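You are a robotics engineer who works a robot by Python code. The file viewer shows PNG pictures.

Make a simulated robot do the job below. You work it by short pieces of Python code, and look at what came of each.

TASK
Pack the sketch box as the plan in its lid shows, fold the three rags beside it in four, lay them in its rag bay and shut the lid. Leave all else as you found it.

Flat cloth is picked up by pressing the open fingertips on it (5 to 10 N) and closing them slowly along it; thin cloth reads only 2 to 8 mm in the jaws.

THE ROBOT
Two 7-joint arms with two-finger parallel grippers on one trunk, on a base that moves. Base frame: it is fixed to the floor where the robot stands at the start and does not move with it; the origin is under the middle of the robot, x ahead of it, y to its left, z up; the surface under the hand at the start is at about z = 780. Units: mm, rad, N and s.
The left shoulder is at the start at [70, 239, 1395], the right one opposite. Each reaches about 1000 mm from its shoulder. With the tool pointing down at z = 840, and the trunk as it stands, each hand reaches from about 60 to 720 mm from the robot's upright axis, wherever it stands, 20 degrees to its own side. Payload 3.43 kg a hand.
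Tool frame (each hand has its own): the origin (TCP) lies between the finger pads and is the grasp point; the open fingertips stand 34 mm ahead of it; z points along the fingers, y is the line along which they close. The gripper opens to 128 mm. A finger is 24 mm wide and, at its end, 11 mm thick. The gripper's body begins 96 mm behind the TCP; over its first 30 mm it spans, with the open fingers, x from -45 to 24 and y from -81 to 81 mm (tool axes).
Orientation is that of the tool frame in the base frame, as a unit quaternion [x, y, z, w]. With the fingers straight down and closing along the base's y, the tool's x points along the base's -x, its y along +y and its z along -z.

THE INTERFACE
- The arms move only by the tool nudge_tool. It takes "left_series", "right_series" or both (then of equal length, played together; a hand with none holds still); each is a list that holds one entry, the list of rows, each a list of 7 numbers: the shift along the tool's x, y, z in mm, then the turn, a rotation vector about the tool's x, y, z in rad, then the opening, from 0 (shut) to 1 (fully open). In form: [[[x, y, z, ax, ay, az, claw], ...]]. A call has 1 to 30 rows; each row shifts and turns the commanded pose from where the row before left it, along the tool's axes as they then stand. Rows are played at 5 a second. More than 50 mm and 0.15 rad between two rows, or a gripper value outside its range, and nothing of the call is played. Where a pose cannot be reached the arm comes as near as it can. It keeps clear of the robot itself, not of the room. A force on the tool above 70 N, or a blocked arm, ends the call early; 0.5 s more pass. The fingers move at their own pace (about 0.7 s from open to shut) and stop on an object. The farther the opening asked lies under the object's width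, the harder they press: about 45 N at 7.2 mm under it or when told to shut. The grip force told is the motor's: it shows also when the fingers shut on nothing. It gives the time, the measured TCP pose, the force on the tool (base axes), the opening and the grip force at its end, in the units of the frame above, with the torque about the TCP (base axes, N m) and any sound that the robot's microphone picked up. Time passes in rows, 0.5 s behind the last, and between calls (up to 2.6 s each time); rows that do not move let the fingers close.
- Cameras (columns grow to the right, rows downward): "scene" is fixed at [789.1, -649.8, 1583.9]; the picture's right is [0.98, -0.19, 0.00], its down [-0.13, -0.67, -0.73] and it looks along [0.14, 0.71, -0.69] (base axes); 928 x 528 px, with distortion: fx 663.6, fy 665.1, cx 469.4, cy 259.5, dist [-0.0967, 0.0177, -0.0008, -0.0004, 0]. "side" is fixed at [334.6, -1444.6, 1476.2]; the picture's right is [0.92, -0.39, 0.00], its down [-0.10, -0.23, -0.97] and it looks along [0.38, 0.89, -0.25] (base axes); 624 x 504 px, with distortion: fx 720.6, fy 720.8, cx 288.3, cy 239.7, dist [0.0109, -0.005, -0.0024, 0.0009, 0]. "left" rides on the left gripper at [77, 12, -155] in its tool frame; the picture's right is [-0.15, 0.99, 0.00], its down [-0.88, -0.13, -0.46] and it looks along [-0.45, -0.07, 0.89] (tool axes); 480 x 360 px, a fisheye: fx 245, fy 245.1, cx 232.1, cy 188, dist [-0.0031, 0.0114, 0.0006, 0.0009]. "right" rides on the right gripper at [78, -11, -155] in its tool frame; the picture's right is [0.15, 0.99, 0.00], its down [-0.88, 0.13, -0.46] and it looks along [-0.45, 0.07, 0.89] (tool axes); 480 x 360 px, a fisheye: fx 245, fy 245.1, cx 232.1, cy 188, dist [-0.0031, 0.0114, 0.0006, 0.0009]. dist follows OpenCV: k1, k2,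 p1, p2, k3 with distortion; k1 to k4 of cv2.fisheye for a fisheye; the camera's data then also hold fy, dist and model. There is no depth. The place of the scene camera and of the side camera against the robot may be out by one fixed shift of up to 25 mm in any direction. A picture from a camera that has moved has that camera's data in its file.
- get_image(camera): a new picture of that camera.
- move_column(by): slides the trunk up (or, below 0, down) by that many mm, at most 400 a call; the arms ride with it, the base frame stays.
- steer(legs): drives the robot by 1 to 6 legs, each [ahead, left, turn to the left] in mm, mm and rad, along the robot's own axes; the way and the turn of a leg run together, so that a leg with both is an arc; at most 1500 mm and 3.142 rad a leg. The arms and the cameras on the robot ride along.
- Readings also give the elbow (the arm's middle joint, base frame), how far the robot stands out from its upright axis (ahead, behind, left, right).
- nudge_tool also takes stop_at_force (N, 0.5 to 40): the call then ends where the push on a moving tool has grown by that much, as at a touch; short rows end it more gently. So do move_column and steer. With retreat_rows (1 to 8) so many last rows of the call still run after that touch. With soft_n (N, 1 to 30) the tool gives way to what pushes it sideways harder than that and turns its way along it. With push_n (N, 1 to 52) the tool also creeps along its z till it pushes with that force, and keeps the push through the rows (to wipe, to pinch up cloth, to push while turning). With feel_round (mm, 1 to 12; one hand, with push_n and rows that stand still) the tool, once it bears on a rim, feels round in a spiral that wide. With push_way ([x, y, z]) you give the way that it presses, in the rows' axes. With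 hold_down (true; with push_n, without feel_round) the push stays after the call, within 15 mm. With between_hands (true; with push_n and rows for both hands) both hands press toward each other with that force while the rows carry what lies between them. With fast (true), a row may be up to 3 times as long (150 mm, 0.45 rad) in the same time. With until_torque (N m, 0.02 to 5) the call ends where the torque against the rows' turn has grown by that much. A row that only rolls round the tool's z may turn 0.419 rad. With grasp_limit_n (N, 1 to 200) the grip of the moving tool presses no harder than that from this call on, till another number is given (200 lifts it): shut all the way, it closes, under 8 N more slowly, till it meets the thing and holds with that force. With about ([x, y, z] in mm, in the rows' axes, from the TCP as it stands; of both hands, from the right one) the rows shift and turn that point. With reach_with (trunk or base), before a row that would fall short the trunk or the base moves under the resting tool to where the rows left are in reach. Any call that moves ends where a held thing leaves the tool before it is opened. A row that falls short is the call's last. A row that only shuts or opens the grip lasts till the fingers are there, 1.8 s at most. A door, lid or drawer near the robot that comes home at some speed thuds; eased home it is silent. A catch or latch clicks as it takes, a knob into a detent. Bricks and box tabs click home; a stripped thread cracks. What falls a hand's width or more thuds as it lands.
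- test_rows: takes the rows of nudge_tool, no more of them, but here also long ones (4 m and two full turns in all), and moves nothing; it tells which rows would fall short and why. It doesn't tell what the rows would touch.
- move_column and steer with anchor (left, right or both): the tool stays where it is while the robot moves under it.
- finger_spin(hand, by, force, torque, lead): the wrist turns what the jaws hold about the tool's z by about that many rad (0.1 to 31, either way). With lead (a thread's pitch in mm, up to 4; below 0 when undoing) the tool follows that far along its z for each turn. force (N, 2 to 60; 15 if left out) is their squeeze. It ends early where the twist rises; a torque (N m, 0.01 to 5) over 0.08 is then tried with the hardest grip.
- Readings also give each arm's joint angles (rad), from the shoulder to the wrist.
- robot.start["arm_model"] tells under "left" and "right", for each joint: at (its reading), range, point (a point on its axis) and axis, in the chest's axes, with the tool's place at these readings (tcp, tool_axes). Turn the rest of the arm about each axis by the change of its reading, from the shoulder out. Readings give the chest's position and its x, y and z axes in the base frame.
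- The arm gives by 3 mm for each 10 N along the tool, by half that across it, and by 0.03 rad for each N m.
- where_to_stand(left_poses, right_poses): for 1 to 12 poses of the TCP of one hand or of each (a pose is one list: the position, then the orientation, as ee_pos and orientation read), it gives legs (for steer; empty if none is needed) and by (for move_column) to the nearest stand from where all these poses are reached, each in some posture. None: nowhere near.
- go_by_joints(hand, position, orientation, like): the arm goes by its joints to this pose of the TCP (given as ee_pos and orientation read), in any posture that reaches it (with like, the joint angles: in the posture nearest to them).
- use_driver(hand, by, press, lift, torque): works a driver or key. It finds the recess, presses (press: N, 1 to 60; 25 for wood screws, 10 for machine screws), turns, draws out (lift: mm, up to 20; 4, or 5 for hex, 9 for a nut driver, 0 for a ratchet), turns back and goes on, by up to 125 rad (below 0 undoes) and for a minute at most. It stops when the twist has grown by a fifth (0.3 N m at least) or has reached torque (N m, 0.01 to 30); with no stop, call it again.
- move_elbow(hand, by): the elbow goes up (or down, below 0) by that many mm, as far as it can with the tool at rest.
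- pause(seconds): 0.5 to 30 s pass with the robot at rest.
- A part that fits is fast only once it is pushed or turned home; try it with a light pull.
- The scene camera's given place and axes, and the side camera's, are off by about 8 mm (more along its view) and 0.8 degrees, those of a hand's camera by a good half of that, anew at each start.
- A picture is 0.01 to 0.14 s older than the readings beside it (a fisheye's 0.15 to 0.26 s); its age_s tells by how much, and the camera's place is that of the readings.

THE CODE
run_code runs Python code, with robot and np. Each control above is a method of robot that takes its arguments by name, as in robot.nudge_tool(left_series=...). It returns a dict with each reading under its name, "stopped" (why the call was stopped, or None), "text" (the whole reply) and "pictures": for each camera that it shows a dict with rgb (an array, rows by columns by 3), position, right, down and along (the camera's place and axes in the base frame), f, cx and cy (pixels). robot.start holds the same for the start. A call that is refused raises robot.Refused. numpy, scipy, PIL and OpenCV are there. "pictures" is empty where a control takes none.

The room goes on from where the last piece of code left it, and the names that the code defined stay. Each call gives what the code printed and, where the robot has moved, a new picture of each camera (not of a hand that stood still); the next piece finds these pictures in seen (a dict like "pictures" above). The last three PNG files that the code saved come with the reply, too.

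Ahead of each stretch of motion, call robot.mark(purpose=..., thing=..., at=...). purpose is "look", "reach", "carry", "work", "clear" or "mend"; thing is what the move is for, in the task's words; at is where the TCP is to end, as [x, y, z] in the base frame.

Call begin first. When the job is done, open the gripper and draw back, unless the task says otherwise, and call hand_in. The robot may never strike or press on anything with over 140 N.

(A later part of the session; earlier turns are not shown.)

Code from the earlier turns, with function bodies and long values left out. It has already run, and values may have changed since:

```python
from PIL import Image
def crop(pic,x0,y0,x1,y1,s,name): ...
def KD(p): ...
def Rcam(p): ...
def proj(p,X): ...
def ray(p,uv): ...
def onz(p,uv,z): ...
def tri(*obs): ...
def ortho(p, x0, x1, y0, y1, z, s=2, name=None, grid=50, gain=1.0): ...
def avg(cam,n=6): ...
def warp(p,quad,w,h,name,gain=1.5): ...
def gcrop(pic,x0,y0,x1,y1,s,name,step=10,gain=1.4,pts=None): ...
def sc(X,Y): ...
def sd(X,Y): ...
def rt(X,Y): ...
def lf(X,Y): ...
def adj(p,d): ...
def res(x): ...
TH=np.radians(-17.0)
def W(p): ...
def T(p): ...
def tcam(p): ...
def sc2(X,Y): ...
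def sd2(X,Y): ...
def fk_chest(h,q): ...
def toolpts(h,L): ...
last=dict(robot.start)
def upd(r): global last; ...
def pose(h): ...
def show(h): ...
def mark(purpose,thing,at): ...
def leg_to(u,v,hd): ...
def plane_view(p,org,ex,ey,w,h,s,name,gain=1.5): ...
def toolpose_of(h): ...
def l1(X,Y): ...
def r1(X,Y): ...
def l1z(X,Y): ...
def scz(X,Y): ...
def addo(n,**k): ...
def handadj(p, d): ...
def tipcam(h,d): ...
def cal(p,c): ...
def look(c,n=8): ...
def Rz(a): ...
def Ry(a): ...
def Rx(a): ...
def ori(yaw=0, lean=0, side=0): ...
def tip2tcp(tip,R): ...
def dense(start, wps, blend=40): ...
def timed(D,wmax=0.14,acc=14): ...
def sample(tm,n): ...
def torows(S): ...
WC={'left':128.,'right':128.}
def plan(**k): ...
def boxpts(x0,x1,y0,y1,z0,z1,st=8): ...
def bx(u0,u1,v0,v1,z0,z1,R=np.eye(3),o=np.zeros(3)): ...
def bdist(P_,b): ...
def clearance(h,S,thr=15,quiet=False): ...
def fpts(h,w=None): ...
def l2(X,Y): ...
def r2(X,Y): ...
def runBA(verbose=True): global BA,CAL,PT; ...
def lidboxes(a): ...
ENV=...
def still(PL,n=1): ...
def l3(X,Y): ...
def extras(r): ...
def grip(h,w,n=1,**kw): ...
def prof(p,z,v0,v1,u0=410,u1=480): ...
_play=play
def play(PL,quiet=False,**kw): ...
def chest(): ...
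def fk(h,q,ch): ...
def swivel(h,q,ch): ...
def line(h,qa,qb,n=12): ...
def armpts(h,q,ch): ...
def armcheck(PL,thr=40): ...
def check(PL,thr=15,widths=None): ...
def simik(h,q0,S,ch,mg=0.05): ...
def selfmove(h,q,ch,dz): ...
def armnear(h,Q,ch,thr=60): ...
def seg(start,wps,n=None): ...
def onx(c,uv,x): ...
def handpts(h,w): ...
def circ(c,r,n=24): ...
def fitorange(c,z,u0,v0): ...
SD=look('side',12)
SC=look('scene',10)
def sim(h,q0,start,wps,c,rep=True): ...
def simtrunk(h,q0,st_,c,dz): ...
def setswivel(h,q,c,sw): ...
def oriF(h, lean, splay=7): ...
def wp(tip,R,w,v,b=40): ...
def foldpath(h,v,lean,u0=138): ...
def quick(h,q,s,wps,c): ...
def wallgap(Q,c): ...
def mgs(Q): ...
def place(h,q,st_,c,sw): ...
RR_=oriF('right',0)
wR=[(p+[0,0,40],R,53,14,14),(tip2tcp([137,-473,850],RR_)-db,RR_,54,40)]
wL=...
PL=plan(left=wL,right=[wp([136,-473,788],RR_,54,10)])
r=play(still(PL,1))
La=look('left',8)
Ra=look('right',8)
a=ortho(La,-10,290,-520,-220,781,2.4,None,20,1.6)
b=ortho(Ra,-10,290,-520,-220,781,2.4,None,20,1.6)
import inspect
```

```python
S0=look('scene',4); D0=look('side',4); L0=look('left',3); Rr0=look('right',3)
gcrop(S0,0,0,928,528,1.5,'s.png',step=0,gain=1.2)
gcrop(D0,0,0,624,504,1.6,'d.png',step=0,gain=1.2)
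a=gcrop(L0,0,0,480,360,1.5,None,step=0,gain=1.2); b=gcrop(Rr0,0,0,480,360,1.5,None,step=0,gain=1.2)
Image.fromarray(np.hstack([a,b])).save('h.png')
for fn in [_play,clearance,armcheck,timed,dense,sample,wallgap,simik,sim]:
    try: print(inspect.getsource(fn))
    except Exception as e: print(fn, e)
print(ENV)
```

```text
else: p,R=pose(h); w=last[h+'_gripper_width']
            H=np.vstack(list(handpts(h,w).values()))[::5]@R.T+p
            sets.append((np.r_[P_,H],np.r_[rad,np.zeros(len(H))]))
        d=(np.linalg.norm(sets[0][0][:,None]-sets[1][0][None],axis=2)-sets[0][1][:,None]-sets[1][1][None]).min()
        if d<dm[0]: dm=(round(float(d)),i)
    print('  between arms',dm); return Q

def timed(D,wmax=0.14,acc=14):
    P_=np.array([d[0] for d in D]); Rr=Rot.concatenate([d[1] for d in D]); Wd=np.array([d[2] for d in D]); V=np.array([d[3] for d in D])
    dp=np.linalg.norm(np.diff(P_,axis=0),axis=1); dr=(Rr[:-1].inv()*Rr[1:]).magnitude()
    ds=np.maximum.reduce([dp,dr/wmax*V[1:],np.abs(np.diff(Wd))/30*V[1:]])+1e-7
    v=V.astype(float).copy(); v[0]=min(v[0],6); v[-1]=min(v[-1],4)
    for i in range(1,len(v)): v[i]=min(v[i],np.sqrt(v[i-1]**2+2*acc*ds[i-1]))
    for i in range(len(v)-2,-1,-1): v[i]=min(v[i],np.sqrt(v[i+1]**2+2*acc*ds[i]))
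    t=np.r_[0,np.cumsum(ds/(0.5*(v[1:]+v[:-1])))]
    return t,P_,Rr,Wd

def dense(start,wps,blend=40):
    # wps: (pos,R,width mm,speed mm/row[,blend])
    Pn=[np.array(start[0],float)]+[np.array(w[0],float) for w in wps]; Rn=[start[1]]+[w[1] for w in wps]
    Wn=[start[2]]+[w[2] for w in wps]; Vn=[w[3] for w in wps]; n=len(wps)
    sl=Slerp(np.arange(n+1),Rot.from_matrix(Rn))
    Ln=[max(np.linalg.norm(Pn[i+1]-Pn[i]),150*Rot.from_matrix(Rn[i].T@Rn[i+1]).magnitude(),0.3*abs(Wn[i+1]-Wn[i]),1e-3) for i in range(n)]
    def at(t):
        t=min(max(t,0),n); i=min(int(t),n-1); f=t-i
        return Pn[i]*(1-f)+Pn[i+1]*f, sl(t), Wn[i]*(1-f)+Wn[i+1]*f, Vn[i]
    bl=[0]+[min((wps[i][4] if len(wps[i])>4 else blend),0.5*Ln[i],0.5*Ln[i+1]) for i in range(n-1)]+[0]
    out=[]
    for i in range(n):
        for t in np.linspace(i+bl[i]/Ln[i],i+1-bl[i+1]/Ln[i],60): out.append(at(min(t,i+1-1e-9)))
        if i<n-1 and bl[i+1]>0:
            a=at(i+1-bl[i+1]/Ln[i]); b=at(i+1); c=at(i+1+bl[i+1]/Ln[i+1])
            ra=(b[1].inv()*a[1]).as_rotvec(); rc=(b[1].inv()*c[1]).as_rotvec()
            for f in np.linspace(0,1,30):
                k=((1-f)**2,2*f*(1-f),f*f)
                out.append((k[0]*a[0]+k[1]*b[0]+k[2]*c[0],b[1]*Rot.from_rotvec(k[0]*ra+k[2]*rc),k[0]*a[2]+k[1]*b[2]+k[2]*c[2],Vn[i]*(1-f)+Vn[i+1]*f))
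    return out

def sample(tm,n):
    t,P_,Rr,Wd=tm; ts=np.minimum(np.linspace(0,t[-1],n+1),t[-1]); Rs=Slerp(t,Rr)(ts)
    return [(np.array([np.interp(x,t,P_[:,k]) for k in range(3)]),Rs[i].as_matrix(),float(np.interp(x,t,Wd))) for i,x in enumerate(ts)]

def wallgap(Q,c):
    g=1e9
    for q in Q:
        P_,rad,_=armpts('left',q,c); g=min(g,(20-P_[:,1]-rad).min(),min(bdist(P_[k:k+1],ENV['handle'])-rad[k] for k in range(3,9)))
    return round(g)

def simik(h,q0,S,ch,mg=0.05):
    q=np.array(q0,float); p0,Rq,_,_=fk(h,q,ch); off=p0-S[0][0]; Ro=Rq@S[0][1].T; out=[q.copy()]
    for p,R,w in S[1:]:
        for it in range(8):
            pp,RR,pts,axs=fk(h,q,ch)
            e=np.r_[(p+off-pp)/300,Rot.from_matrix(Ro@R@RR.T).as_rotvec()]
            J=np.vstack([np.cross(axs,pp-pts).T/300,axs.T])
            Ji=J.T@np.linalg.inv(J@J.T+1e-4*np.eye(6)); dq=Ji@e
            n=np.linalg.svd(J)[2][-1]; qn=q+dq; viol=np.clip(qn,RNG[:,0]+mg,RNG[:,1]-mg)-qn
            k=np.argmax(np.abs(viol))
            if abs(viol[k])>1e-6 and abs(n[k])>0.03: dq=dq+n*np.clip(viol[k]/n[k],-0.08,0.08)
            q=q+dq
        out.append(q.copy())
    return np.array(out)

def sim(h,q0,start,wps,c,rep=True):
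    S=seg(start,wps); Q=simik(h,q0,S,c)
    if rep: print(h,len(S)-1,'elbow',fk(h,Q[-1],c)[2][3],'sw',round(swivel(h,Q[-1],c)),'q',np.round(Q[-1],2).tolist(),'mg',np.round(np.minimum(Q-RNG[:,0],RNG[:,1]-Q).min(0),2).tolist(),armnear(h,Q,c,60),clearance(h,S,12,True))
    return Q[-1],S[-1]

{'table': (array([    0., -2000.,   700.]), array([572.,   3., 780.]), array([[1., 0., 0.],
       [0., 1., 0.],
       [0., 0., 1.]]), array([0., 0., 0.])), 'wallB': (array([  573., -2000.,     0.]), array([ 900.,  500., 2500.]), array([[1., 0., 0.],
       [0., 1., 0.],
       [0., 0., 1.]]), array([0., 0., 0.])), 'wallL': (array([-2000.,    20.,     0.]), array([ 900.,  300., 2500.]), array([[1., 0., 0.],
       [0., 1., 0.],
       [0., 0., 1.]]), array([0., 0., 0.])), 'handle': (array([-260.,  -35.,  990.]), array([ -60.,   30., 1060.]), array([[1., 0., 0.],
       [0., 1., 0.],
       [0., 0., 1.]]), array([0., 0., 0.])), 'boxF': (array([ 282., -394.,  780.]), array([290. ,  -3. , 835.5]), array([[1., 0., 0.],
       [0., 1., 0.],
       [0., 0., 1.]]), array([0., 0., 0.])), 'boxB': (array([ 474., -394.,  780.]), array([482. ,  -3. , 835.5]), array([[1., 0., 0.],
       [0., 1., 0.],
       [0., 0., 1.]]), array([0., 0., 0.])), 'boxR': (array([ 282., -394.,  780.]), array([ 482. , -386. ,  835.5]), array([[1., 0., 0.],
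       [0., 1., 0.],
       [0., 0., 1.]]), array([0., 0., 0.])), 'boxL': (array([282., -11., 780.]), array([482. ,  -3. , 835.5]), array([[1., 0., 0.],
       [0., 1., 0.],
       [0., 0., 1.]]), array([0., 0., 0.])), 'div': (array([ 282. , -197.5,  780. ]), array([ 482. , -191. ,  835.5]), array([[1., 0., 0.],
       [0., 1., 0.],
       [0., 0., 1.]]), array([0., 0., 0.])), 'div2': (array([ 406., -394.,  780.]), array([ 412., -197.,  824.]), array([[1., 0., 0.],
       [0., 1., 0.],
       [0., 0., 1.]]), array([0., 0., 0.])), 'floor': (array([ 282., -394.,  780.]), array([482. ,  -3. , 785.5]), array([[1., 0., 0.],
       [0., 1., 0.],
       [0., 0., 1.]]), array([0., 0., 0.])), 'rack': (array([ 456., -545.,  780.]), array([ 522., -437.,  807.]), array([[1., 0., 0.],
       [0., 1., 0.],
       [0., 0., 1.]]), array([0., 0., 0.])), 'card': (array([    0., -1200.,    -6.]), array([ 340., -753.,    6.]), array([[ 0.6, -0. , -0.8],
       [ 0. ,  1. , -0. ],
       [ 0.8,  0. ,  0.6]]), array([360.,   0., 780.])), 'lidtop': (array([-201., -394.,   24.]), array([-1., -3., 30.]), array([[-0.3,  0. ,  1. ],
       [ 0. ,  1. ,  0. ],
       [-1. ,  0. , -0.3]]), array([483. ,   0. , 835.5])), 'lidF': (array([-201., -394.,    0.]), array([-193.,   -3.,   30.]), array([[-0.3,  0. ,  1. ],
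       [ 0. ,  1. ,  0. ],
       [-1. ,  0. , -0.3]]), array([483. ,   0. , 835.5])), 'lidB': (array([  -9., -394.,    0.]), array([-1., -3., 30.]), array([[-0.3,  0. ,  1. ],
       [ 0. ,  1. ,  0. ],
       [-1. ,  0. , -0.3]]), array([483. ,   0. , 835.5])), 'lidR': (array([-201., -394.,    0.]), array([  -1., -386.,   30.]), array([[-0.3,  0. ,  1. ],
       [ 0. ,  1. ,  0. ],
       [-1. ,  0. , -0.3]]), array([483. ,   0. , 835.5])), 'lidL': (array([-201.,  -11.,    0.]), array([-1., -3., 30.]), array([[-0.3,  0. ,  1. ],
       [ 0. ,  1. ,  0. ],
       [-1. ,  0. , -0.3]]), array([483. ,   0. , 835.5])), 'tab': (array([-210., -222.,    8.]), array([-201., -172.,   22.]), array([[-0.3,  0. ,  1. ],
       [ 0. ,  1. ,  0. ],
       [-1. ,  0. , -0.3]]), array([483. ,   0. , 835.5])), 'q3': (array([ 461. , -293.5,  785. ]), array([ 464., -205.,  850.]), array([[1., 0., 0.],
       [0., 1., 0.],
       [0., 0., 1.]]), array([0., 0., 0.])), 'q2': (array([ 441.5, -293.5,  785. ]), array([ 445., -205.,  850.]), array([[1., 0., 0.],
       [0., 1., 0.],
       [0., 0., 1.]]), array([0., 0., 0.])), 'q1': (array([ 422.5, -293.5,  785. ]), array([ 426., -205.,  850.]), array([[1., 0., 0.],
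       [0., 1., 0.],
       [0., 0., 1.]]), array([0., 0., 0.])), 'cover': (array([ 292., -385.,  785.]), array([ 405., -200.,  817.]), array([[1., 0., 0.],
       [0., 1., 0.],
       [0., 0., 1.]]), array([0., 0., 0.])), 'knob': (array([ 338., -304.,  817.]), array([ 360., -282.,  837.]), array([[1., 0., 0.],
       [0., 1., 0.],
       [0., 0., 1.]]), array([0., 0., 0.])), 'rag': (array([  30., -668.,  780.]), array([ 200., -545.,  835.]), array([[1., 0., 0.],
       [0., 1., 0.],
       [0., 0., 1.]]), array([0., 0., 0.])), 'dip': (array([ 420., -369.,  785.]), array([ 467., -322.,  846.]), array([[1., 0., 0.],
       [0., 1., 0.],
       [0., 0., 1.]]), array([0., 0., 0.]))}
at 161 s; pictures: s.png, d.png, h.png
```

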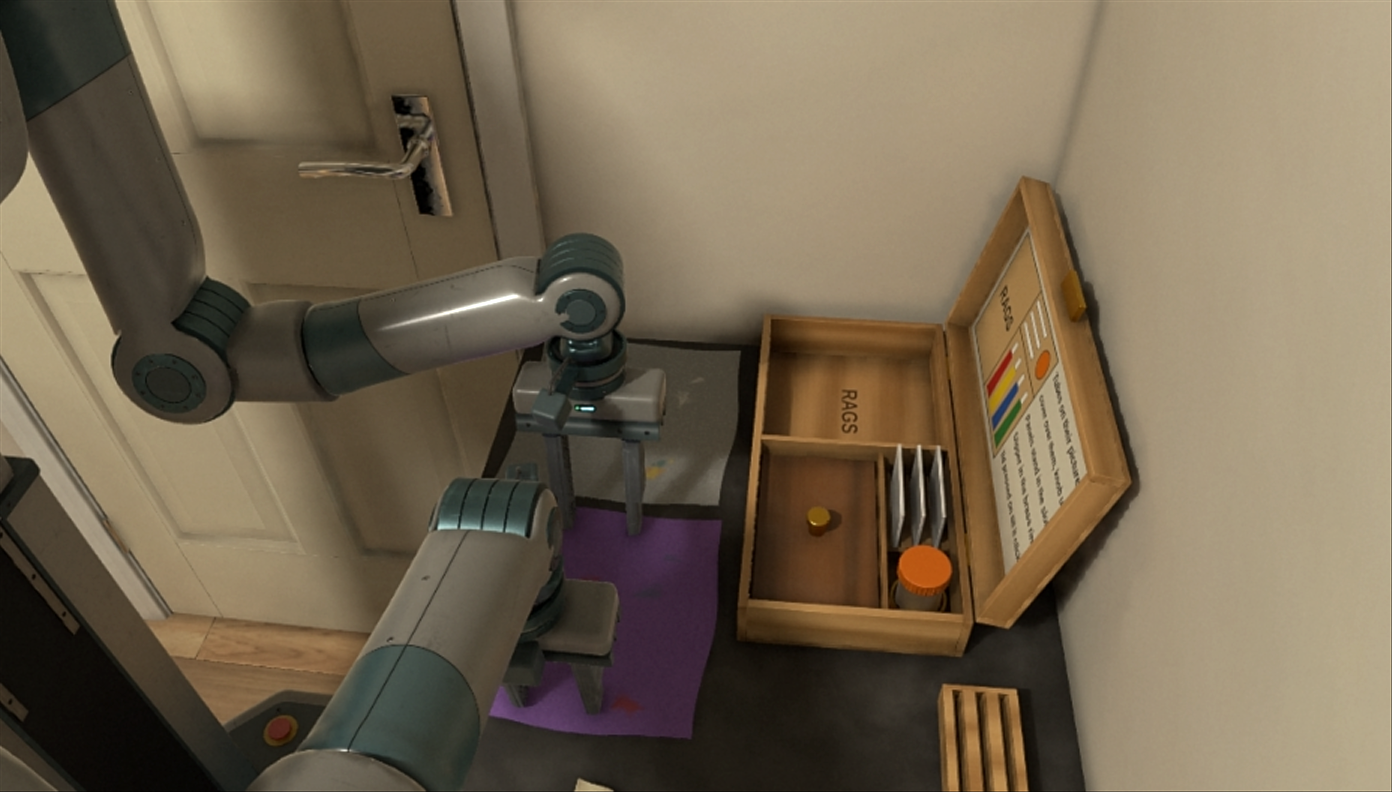

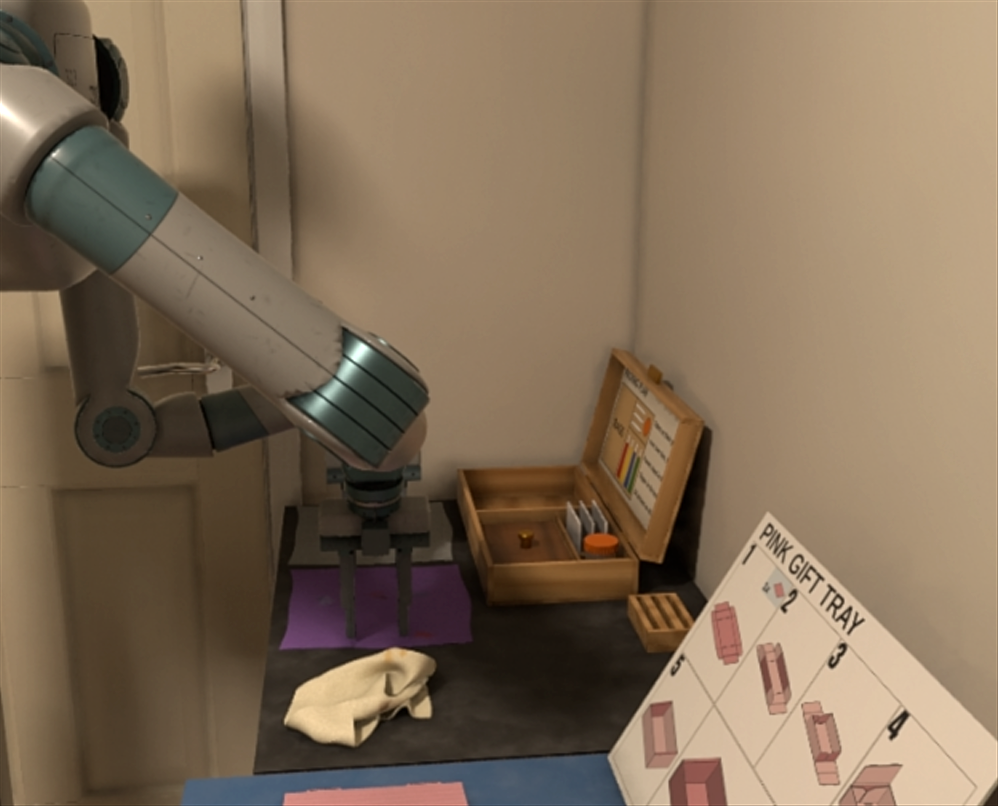

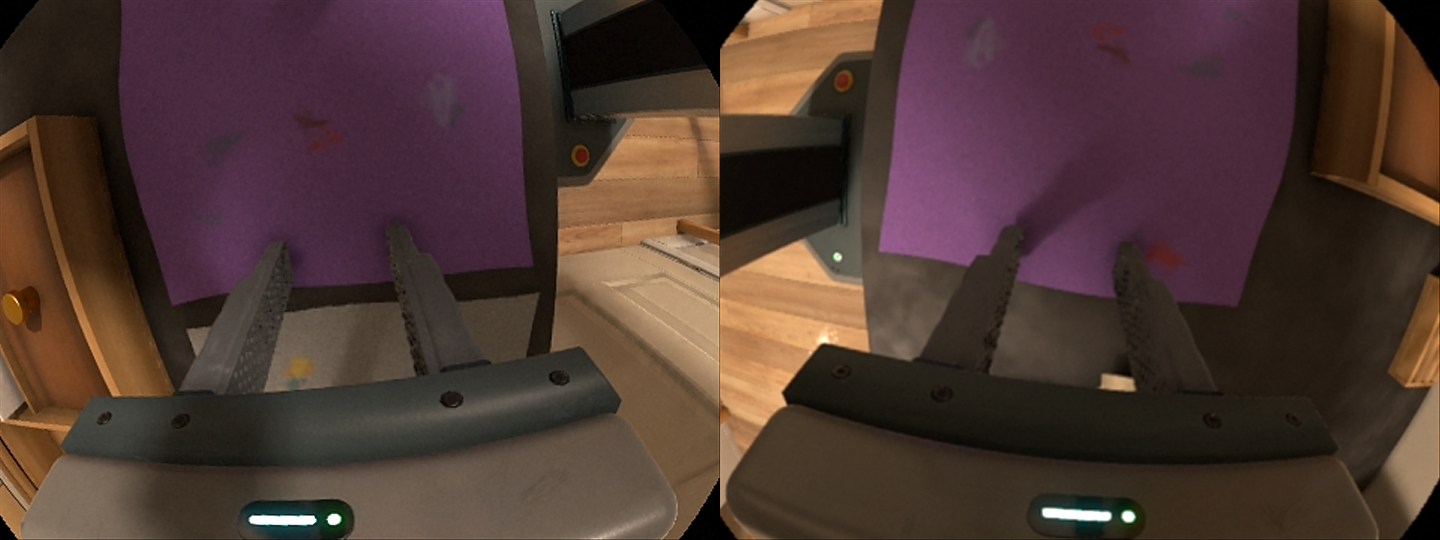

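```python
mark('reach','purple rag',[139,-278,815])
o=54/128
rows=[[0,0,3,0,0,0,o],[0,0,2,0,0,0,o]]+[[0,0,0,0,0,0,o]]*4
rows+= [[0,0,0,0,0,0,float(x)/128] for x in np.linspace(54,0,11)[1:]]+[[0,0,0,0,0,0,0.0]]*3
r=upd(robot.nudge_tool(left_series=[rows],right_series=[rows],push_n=7,grasp_limit_n=25))
print(r['stopped'],extras(r)); WC['left']=WC['right']=0
show('left');show('right')
def snap(tag=None,gain=1.3,n=3):
    global SC,SD,HL,HR
    SC=look('scene',n); SD=look('side',n); HL=look('left',n); HR=look('right',n)
    a=gcrop(HL,0,0,480,360,1.6,None,step=0,gain=gain); b=gcrop(HR,0,0,480,360,1.6,None,step=0,gain=gain)
    Image.fromarray(np.hstack([a,b])).save('h.png')
    gcrop(SD,130,260,450,500,3.5,'d.png',step=20,gain=gain)
    gcrop(SC,260,180,700,528,2.6,'s.png',step=20,gain=gain)
snap()
```

```text
None []
left tcp [ 140.1 -278.6  816.7] z [0.002, -0.121, -0.993] y [-1.0, -0.001, -0.002] w 3.2 gf 27.7 F [ 1.5 -0.3  6.7] elbow [-192.5 -316.  1022. ] q [-0.01, -0.15, 0.18, 1.8, -0.03, -1.78, 1.39]
right tcp [ 135.4 -474.7  816.7] z [-0.001, 0.125, -0.992] y [1.0, -0.003, -0.002] w 3.0 gf 28.4 F [-0.5  0.4  6.9] elbow [ 110.4 -814.2 1184. ] q [0.92, 0.26, -1.84, 1.62, -2.26, 1.1, 0.01]
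at 175 s; pictures: scene, right, left, side, h.png, d.png, s.png
```

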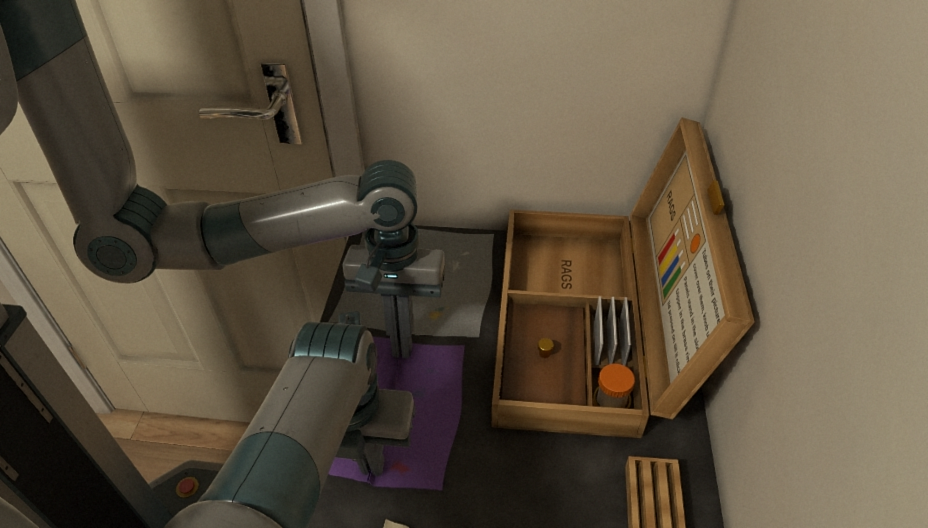

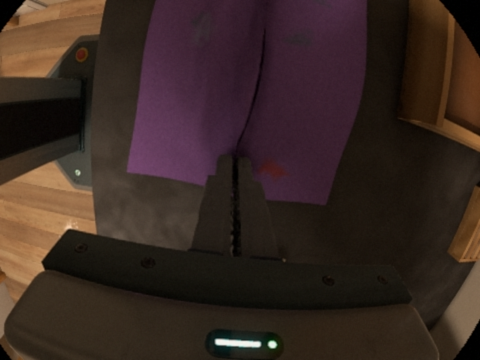

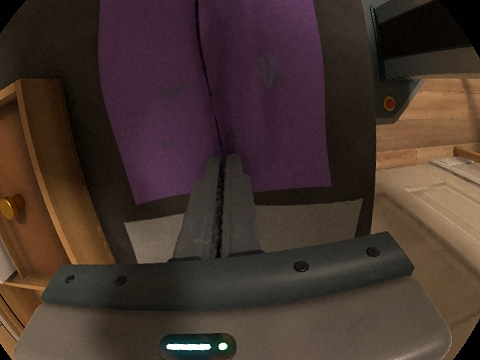

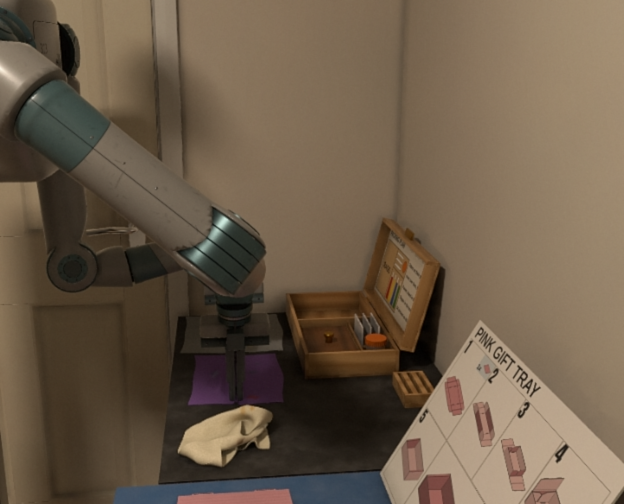

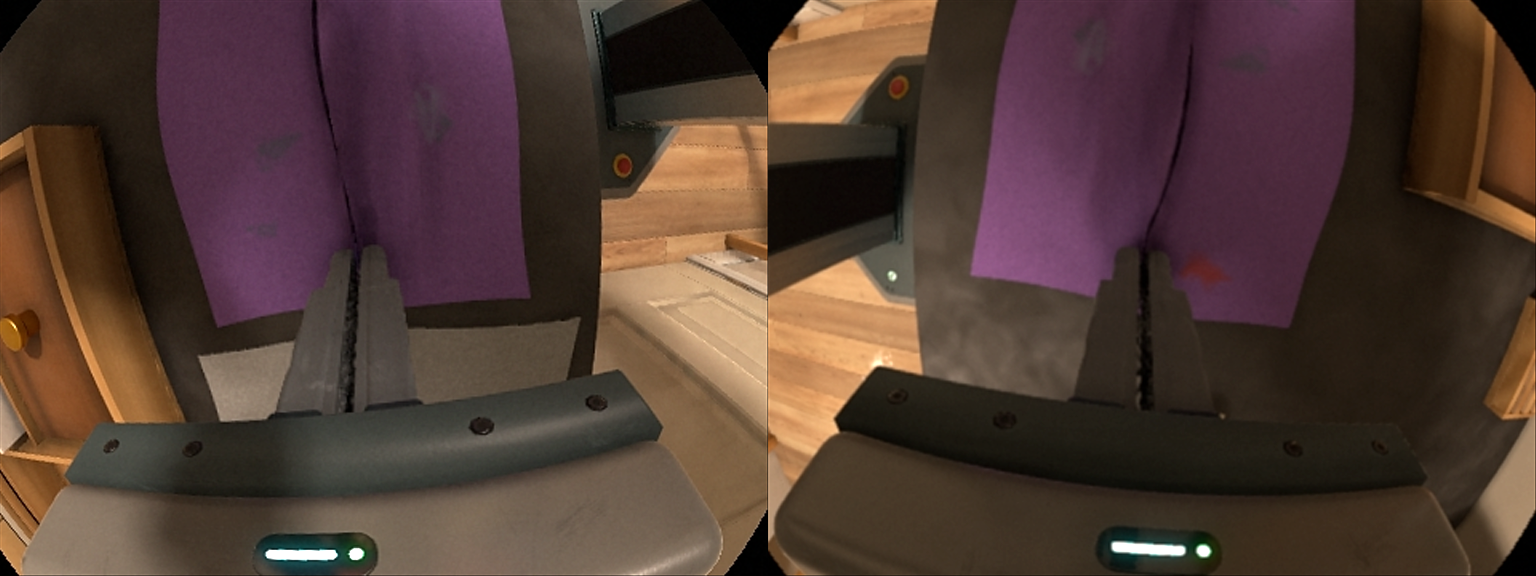

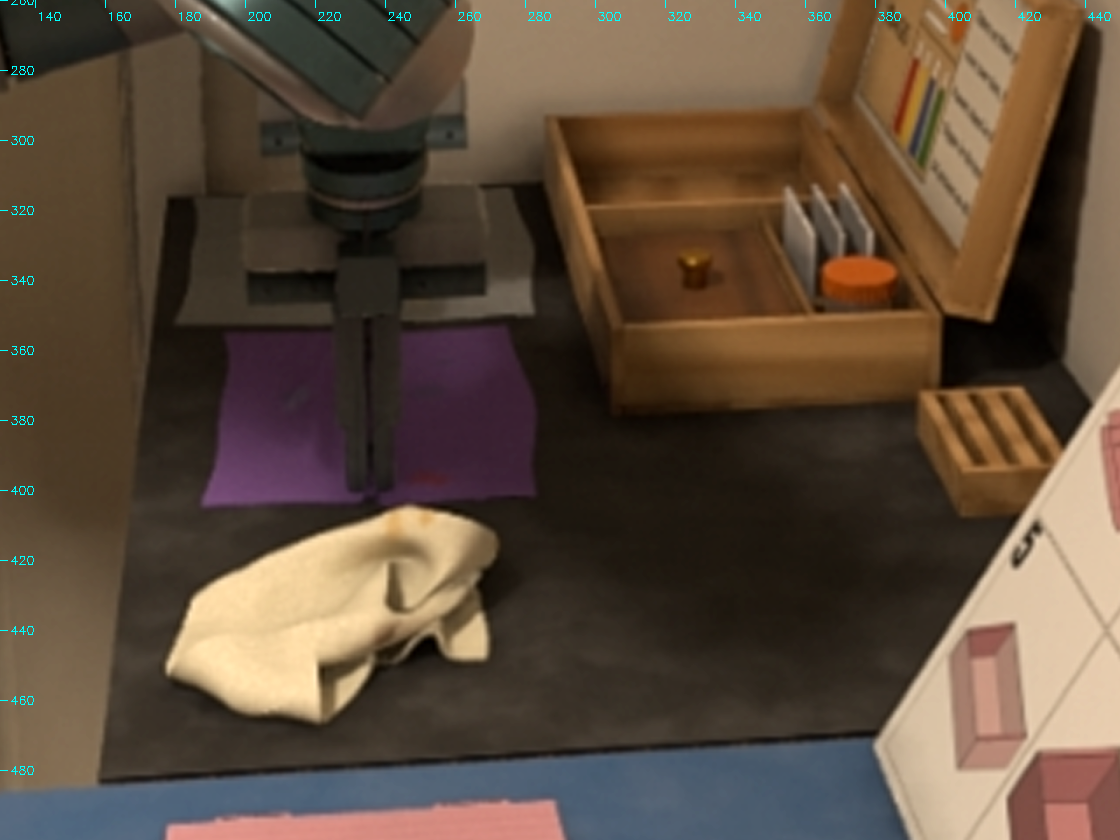

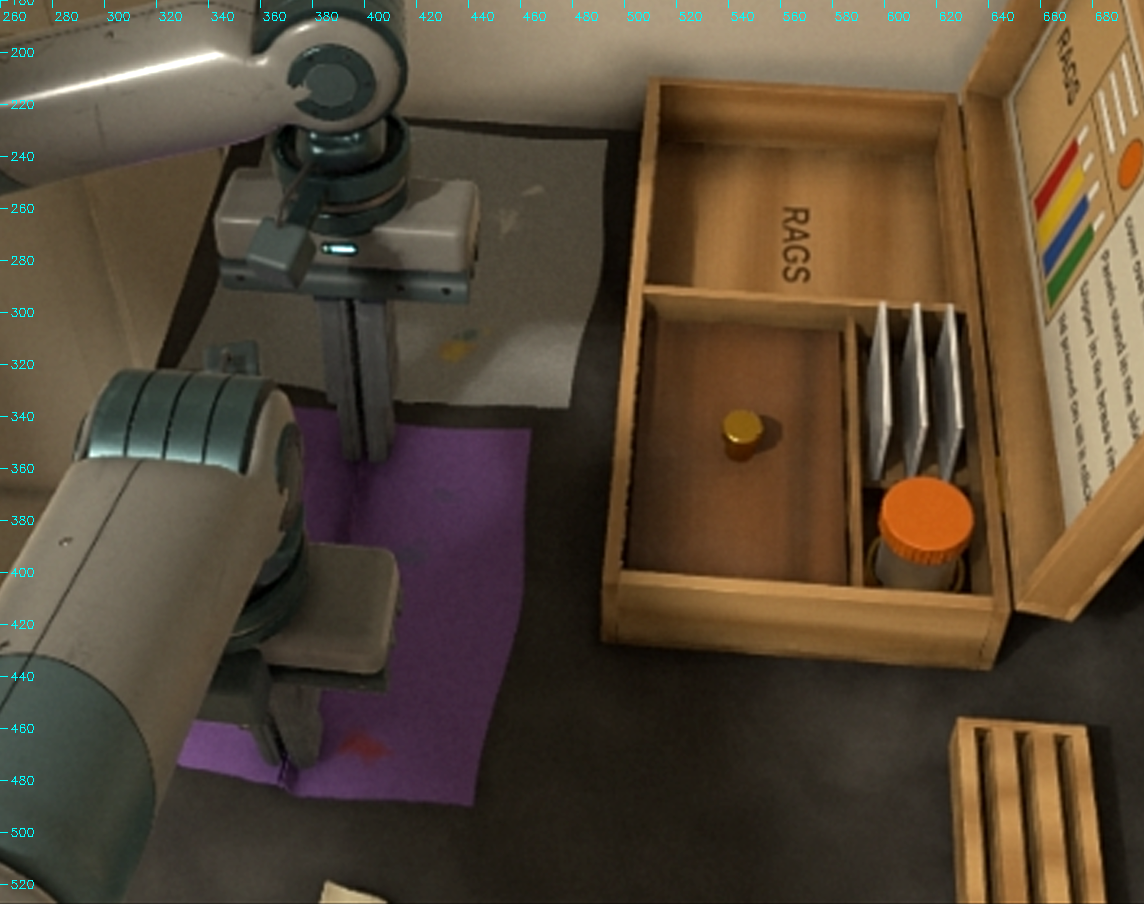

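```python
a=ortho(HL,-20,300,-520,-220,781,2.2,None,50,1.5); b=ortho(HR,-20,300,-520,-220,781,2.2,None,50,1.5)
Image.fromarray(np.hstack([a,b])).save('o.png')
PL=plan(left=foldpath('left',-282,25),right=foldpath('right',-471,20))
print(len(PL['left'])); Q=check(PL)
```

```text
18
left 17 rows; near: {('fing', 'table'): (1.5, 0.0)}
right 17 rows; near: {('fing', 'table'): (1.4, 0.0)}
  left arm near {} limit margins [0.84, 0.22, 2.38, 0.49, 2.75, 0.14, 1.62] end q [-0.31, -0.18, 0.18, 2.02, 0.12, -1.28, 1.28] elbow [-321.2 -326.7 1034. ]
  right arm near {} limit margins [1.88, 0.66, 0.63, 0.69, 0.05, 0.72, 2.68] end q [0.84, 0.27, -1.94, 1.82, -2.81, 1.29, 0.32] elbow [  84.  -817.4 1158.5]
  between arms (32, 17)
every row is in reach
at 175 s; pictures: scene, side, o.png
```

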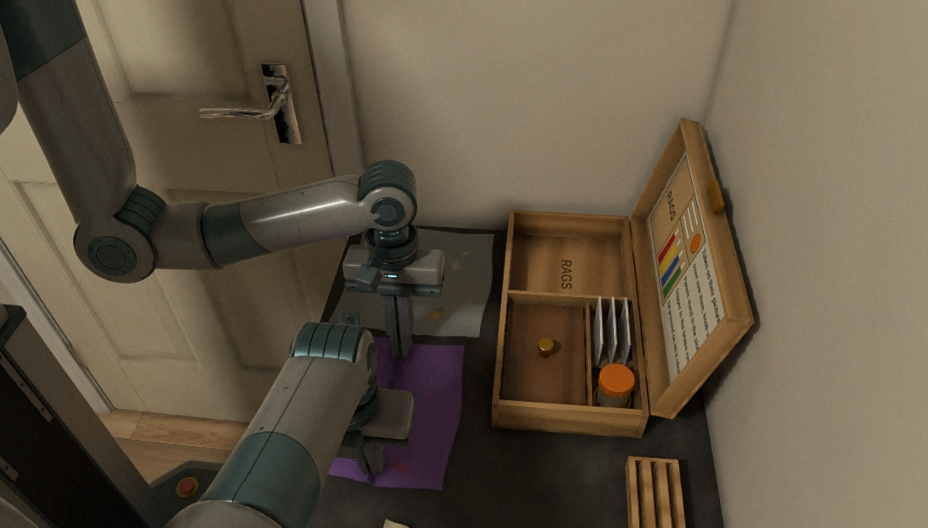

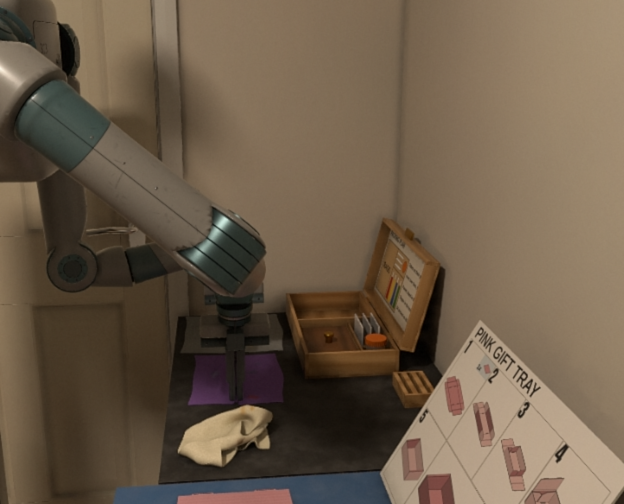

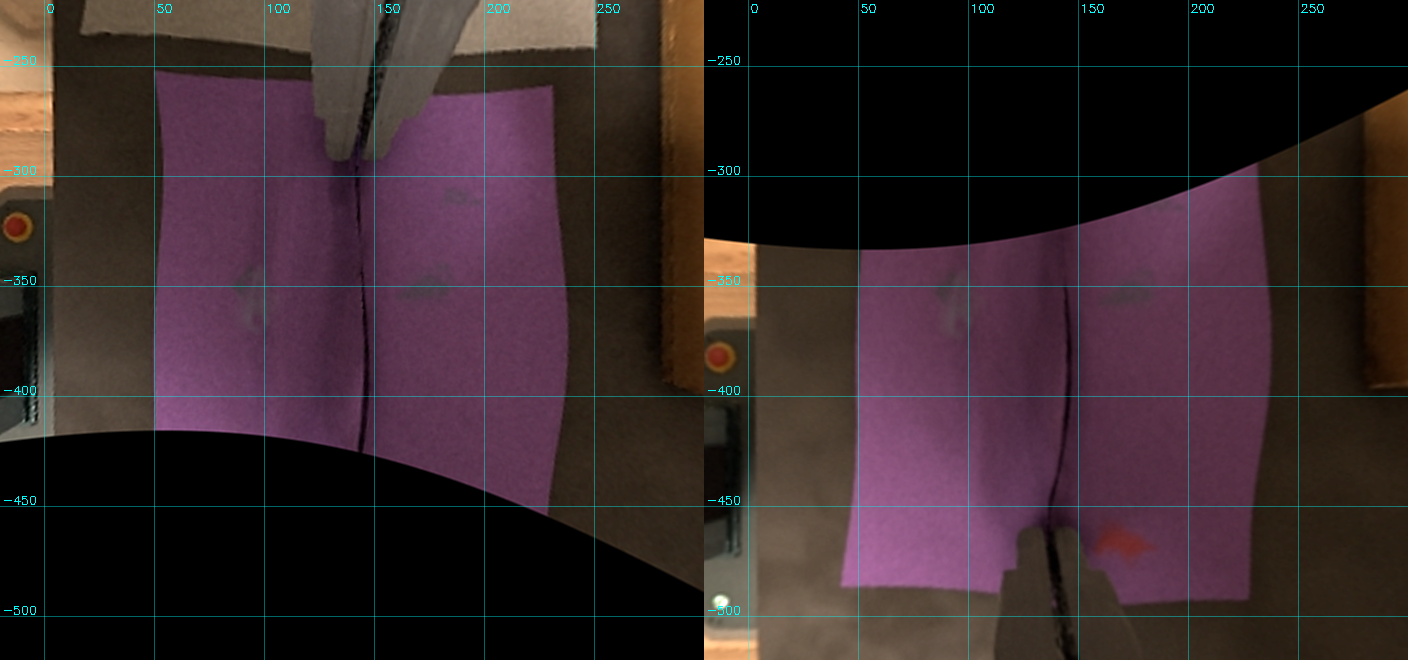

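```python
mark('work','purple rag (first fold)',[228,-278,926])
FL_=foldpath('left',-282,25); FR_=foldpath('right',-471,20)
PL=plan(left=FL_[:2],right=FR_[:2]); Q=check(PL)
r=play(still(PL,1))
snap()
```

```text
left 9 rows; near: {('fing', 'table'): (1.5, 0.0)}
right 9 rows; near: {('fing', 'table'): (1.4, 0.0)}
  left arm near {} limit margins [1.14, 0.24, 2.39, 0.55, 2.83, 0.14, 1.62] end q [0.13, -0.16, 0.17, 1.95, -0.02, -1.85, 1.39] elbow [-136.4 -316.5 1030.1]
  right arm near {} limit margins [1.86, 0.66, 0.72, 0.75, 0.58, 0.79, 2.93] end q [1.1, 0.29, -1.78, 1.74, -2.27, 1.21, 0.03] elbow [ 148.4 -826.1 1252.6]
  between arms (33, 4)
every row is in reach
  err [-0.3 -0.2 -2.7] [-0.3  0.1 -0.1] left tcp [ 224.4 -278.   922.2] z [0.212, -0.127, -0.969] y [-0.977, 0.001, -0.214] w 3.2 gf 28.2 F [ 0.7 -1.2 -0.8] elbow [-137.5 -318.  1030. ] q [0.12, -0.16, 0.17, 1.95, -0.01, -1.85, 1.38]
  err [-0.3  0.1 -3.3] [-0.1 -0.2  0. ] right tcp [ 225.9 -475.   921.9] z [0.176, 0.12, -0.977] y [0.984, 0.001, 0.178] w 3.0 gf 28.1 F [-1.4  0.7 -0.9] elbow [ 148.  -827.8 1247. ] q [1.09, 0.29, -1.77, 1.74, -2.29, 1.22, 0.03]
at 178 s; pictures: scene, right, left, side, h.png, d.png, s.png
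```

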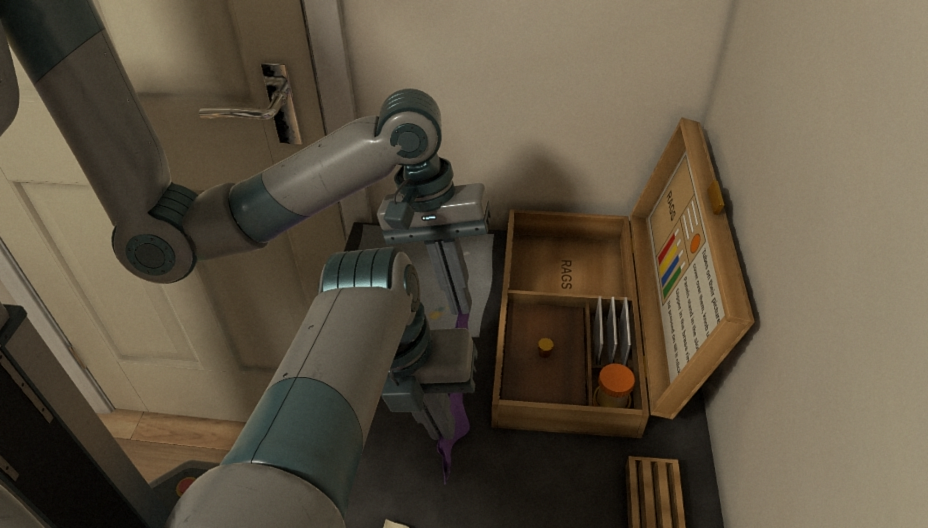

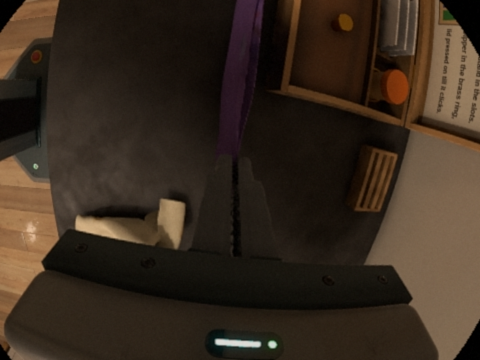

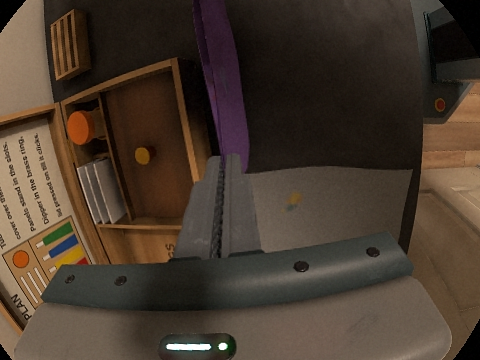

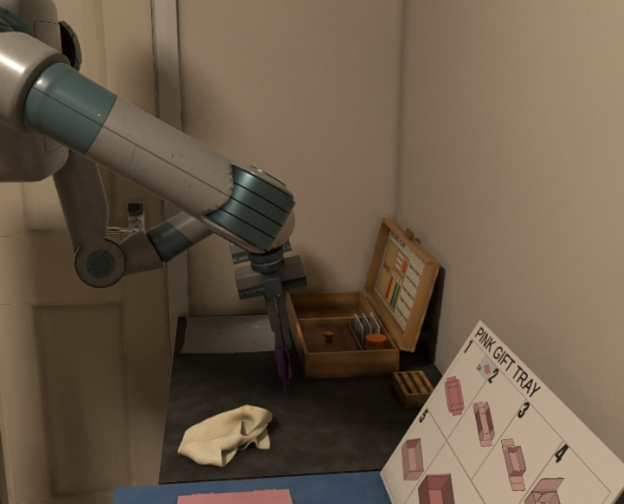

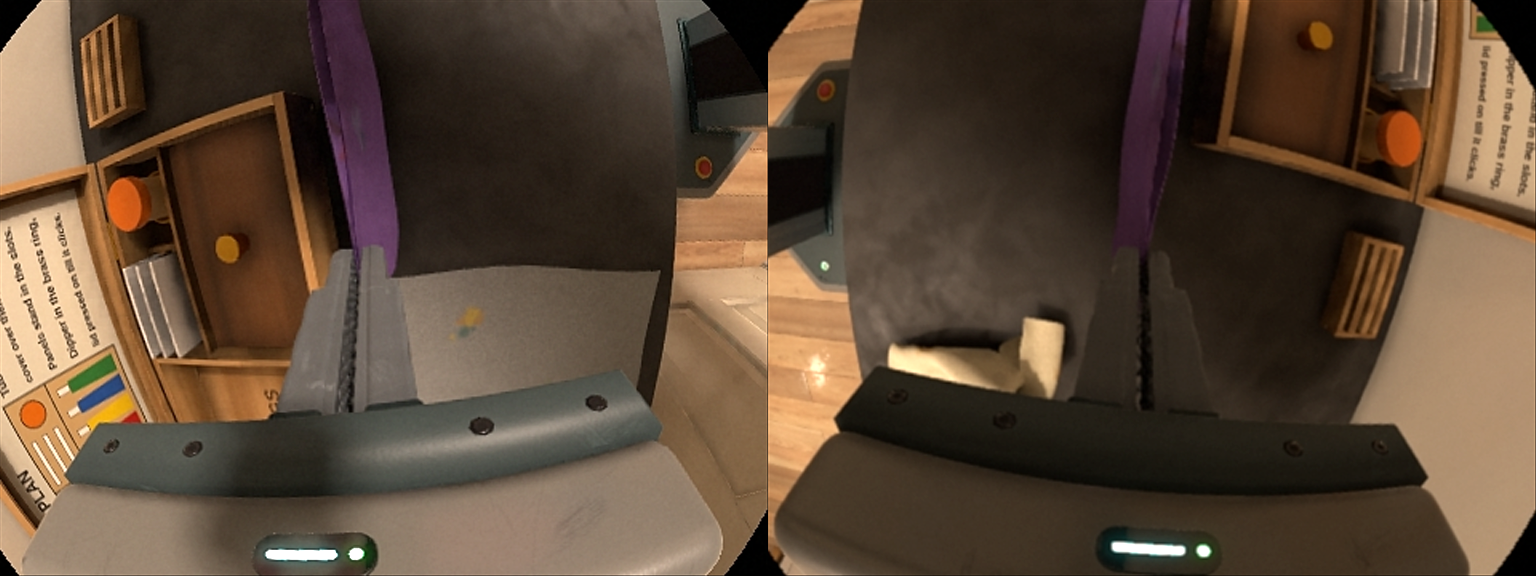

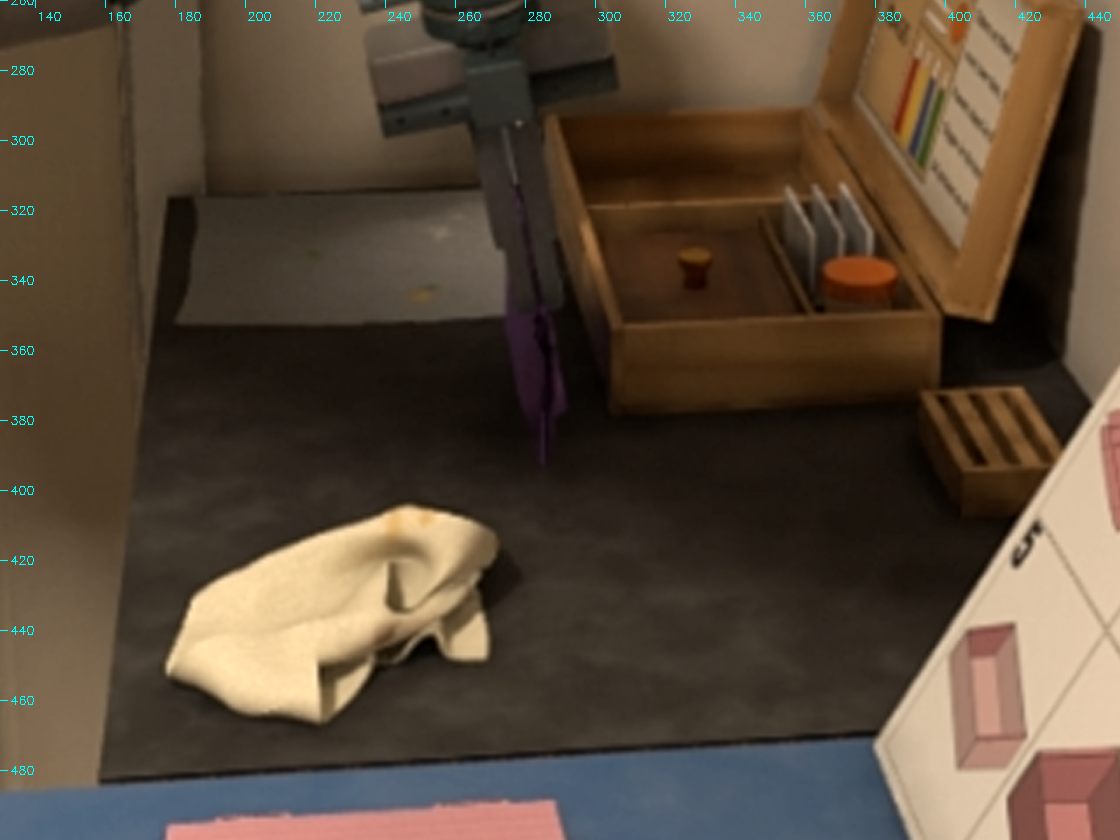

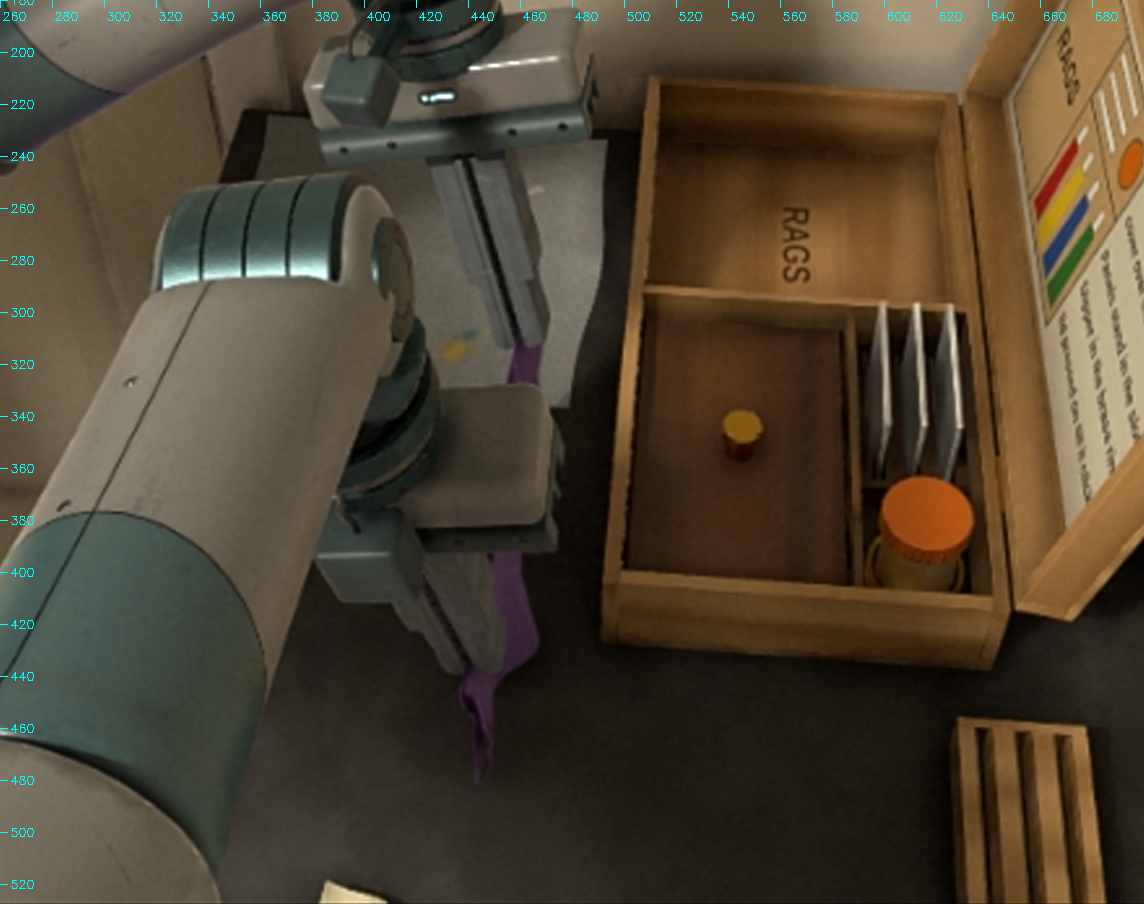

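```python
mark('work','purple rag (first fold)',[112,-278,824])
PL=plan(left=FL_[2:],right=FR_[2:]); Q=check(PL)
r=play(still(PL,1))
snap()
```

```text
left 10 rows; near: {('fing', 'table'): (7.0, 10.0)}
right 10 rows; near: {('fing', 'table'): (7.9, 10.0)}
  left arm near {} limit margins [0.84, 0.22, 2.38, 0.49, 2.74, 0.16, 1.62] end q [-0.32, -0.19, 0.19, 2.02, 0.12, -1.28, 1.27] elbow [-322.2 -328.  1035.1]
  right arm near {} limit margins [1.88, 0.67, 0.62, 0.69, 0.05, 0.72, 2.67] end q [0.85, 0.27, -1.95, 1.83, -2.81, 1.29, 0.33] elbow [  86.1 -817.1 1159.3]
  between arms (32, 10)
every row is in reach
  err [-0.3  0.   0.2] [ 0.4  0.  -0.1] left tcp [ 110.5 -277.8  823.8] z [0.419, -0.116, -0.9] y [-0.906, 0.004, -0.422] w 3.2 gf 27.5 F [ 1.  -1.3 -0.9] elbow [-323.9 -307.  1033. ] q [-0.32, -0.13, 0.13, 2.02, 0.12, -1.27, 1.35]
  err [-0.5 -0.1  0.8] [0.2 0.  0.2] right tcp [ 113.  -475.2  825.5] z [0.339, 0.127, -0.932] y [0.94, 0.002, 0.342] w 3.0 gf 28.2 F [-0.5  1.4 -0.5] elbow [  84.  -820.2 1156. ] q [0.84, 0.27, -1.93, 1.82, -2.81, 1.29, 0.31]
at 180 s; pictures: scene, right, left, side, h.png, d.png, s.png
```

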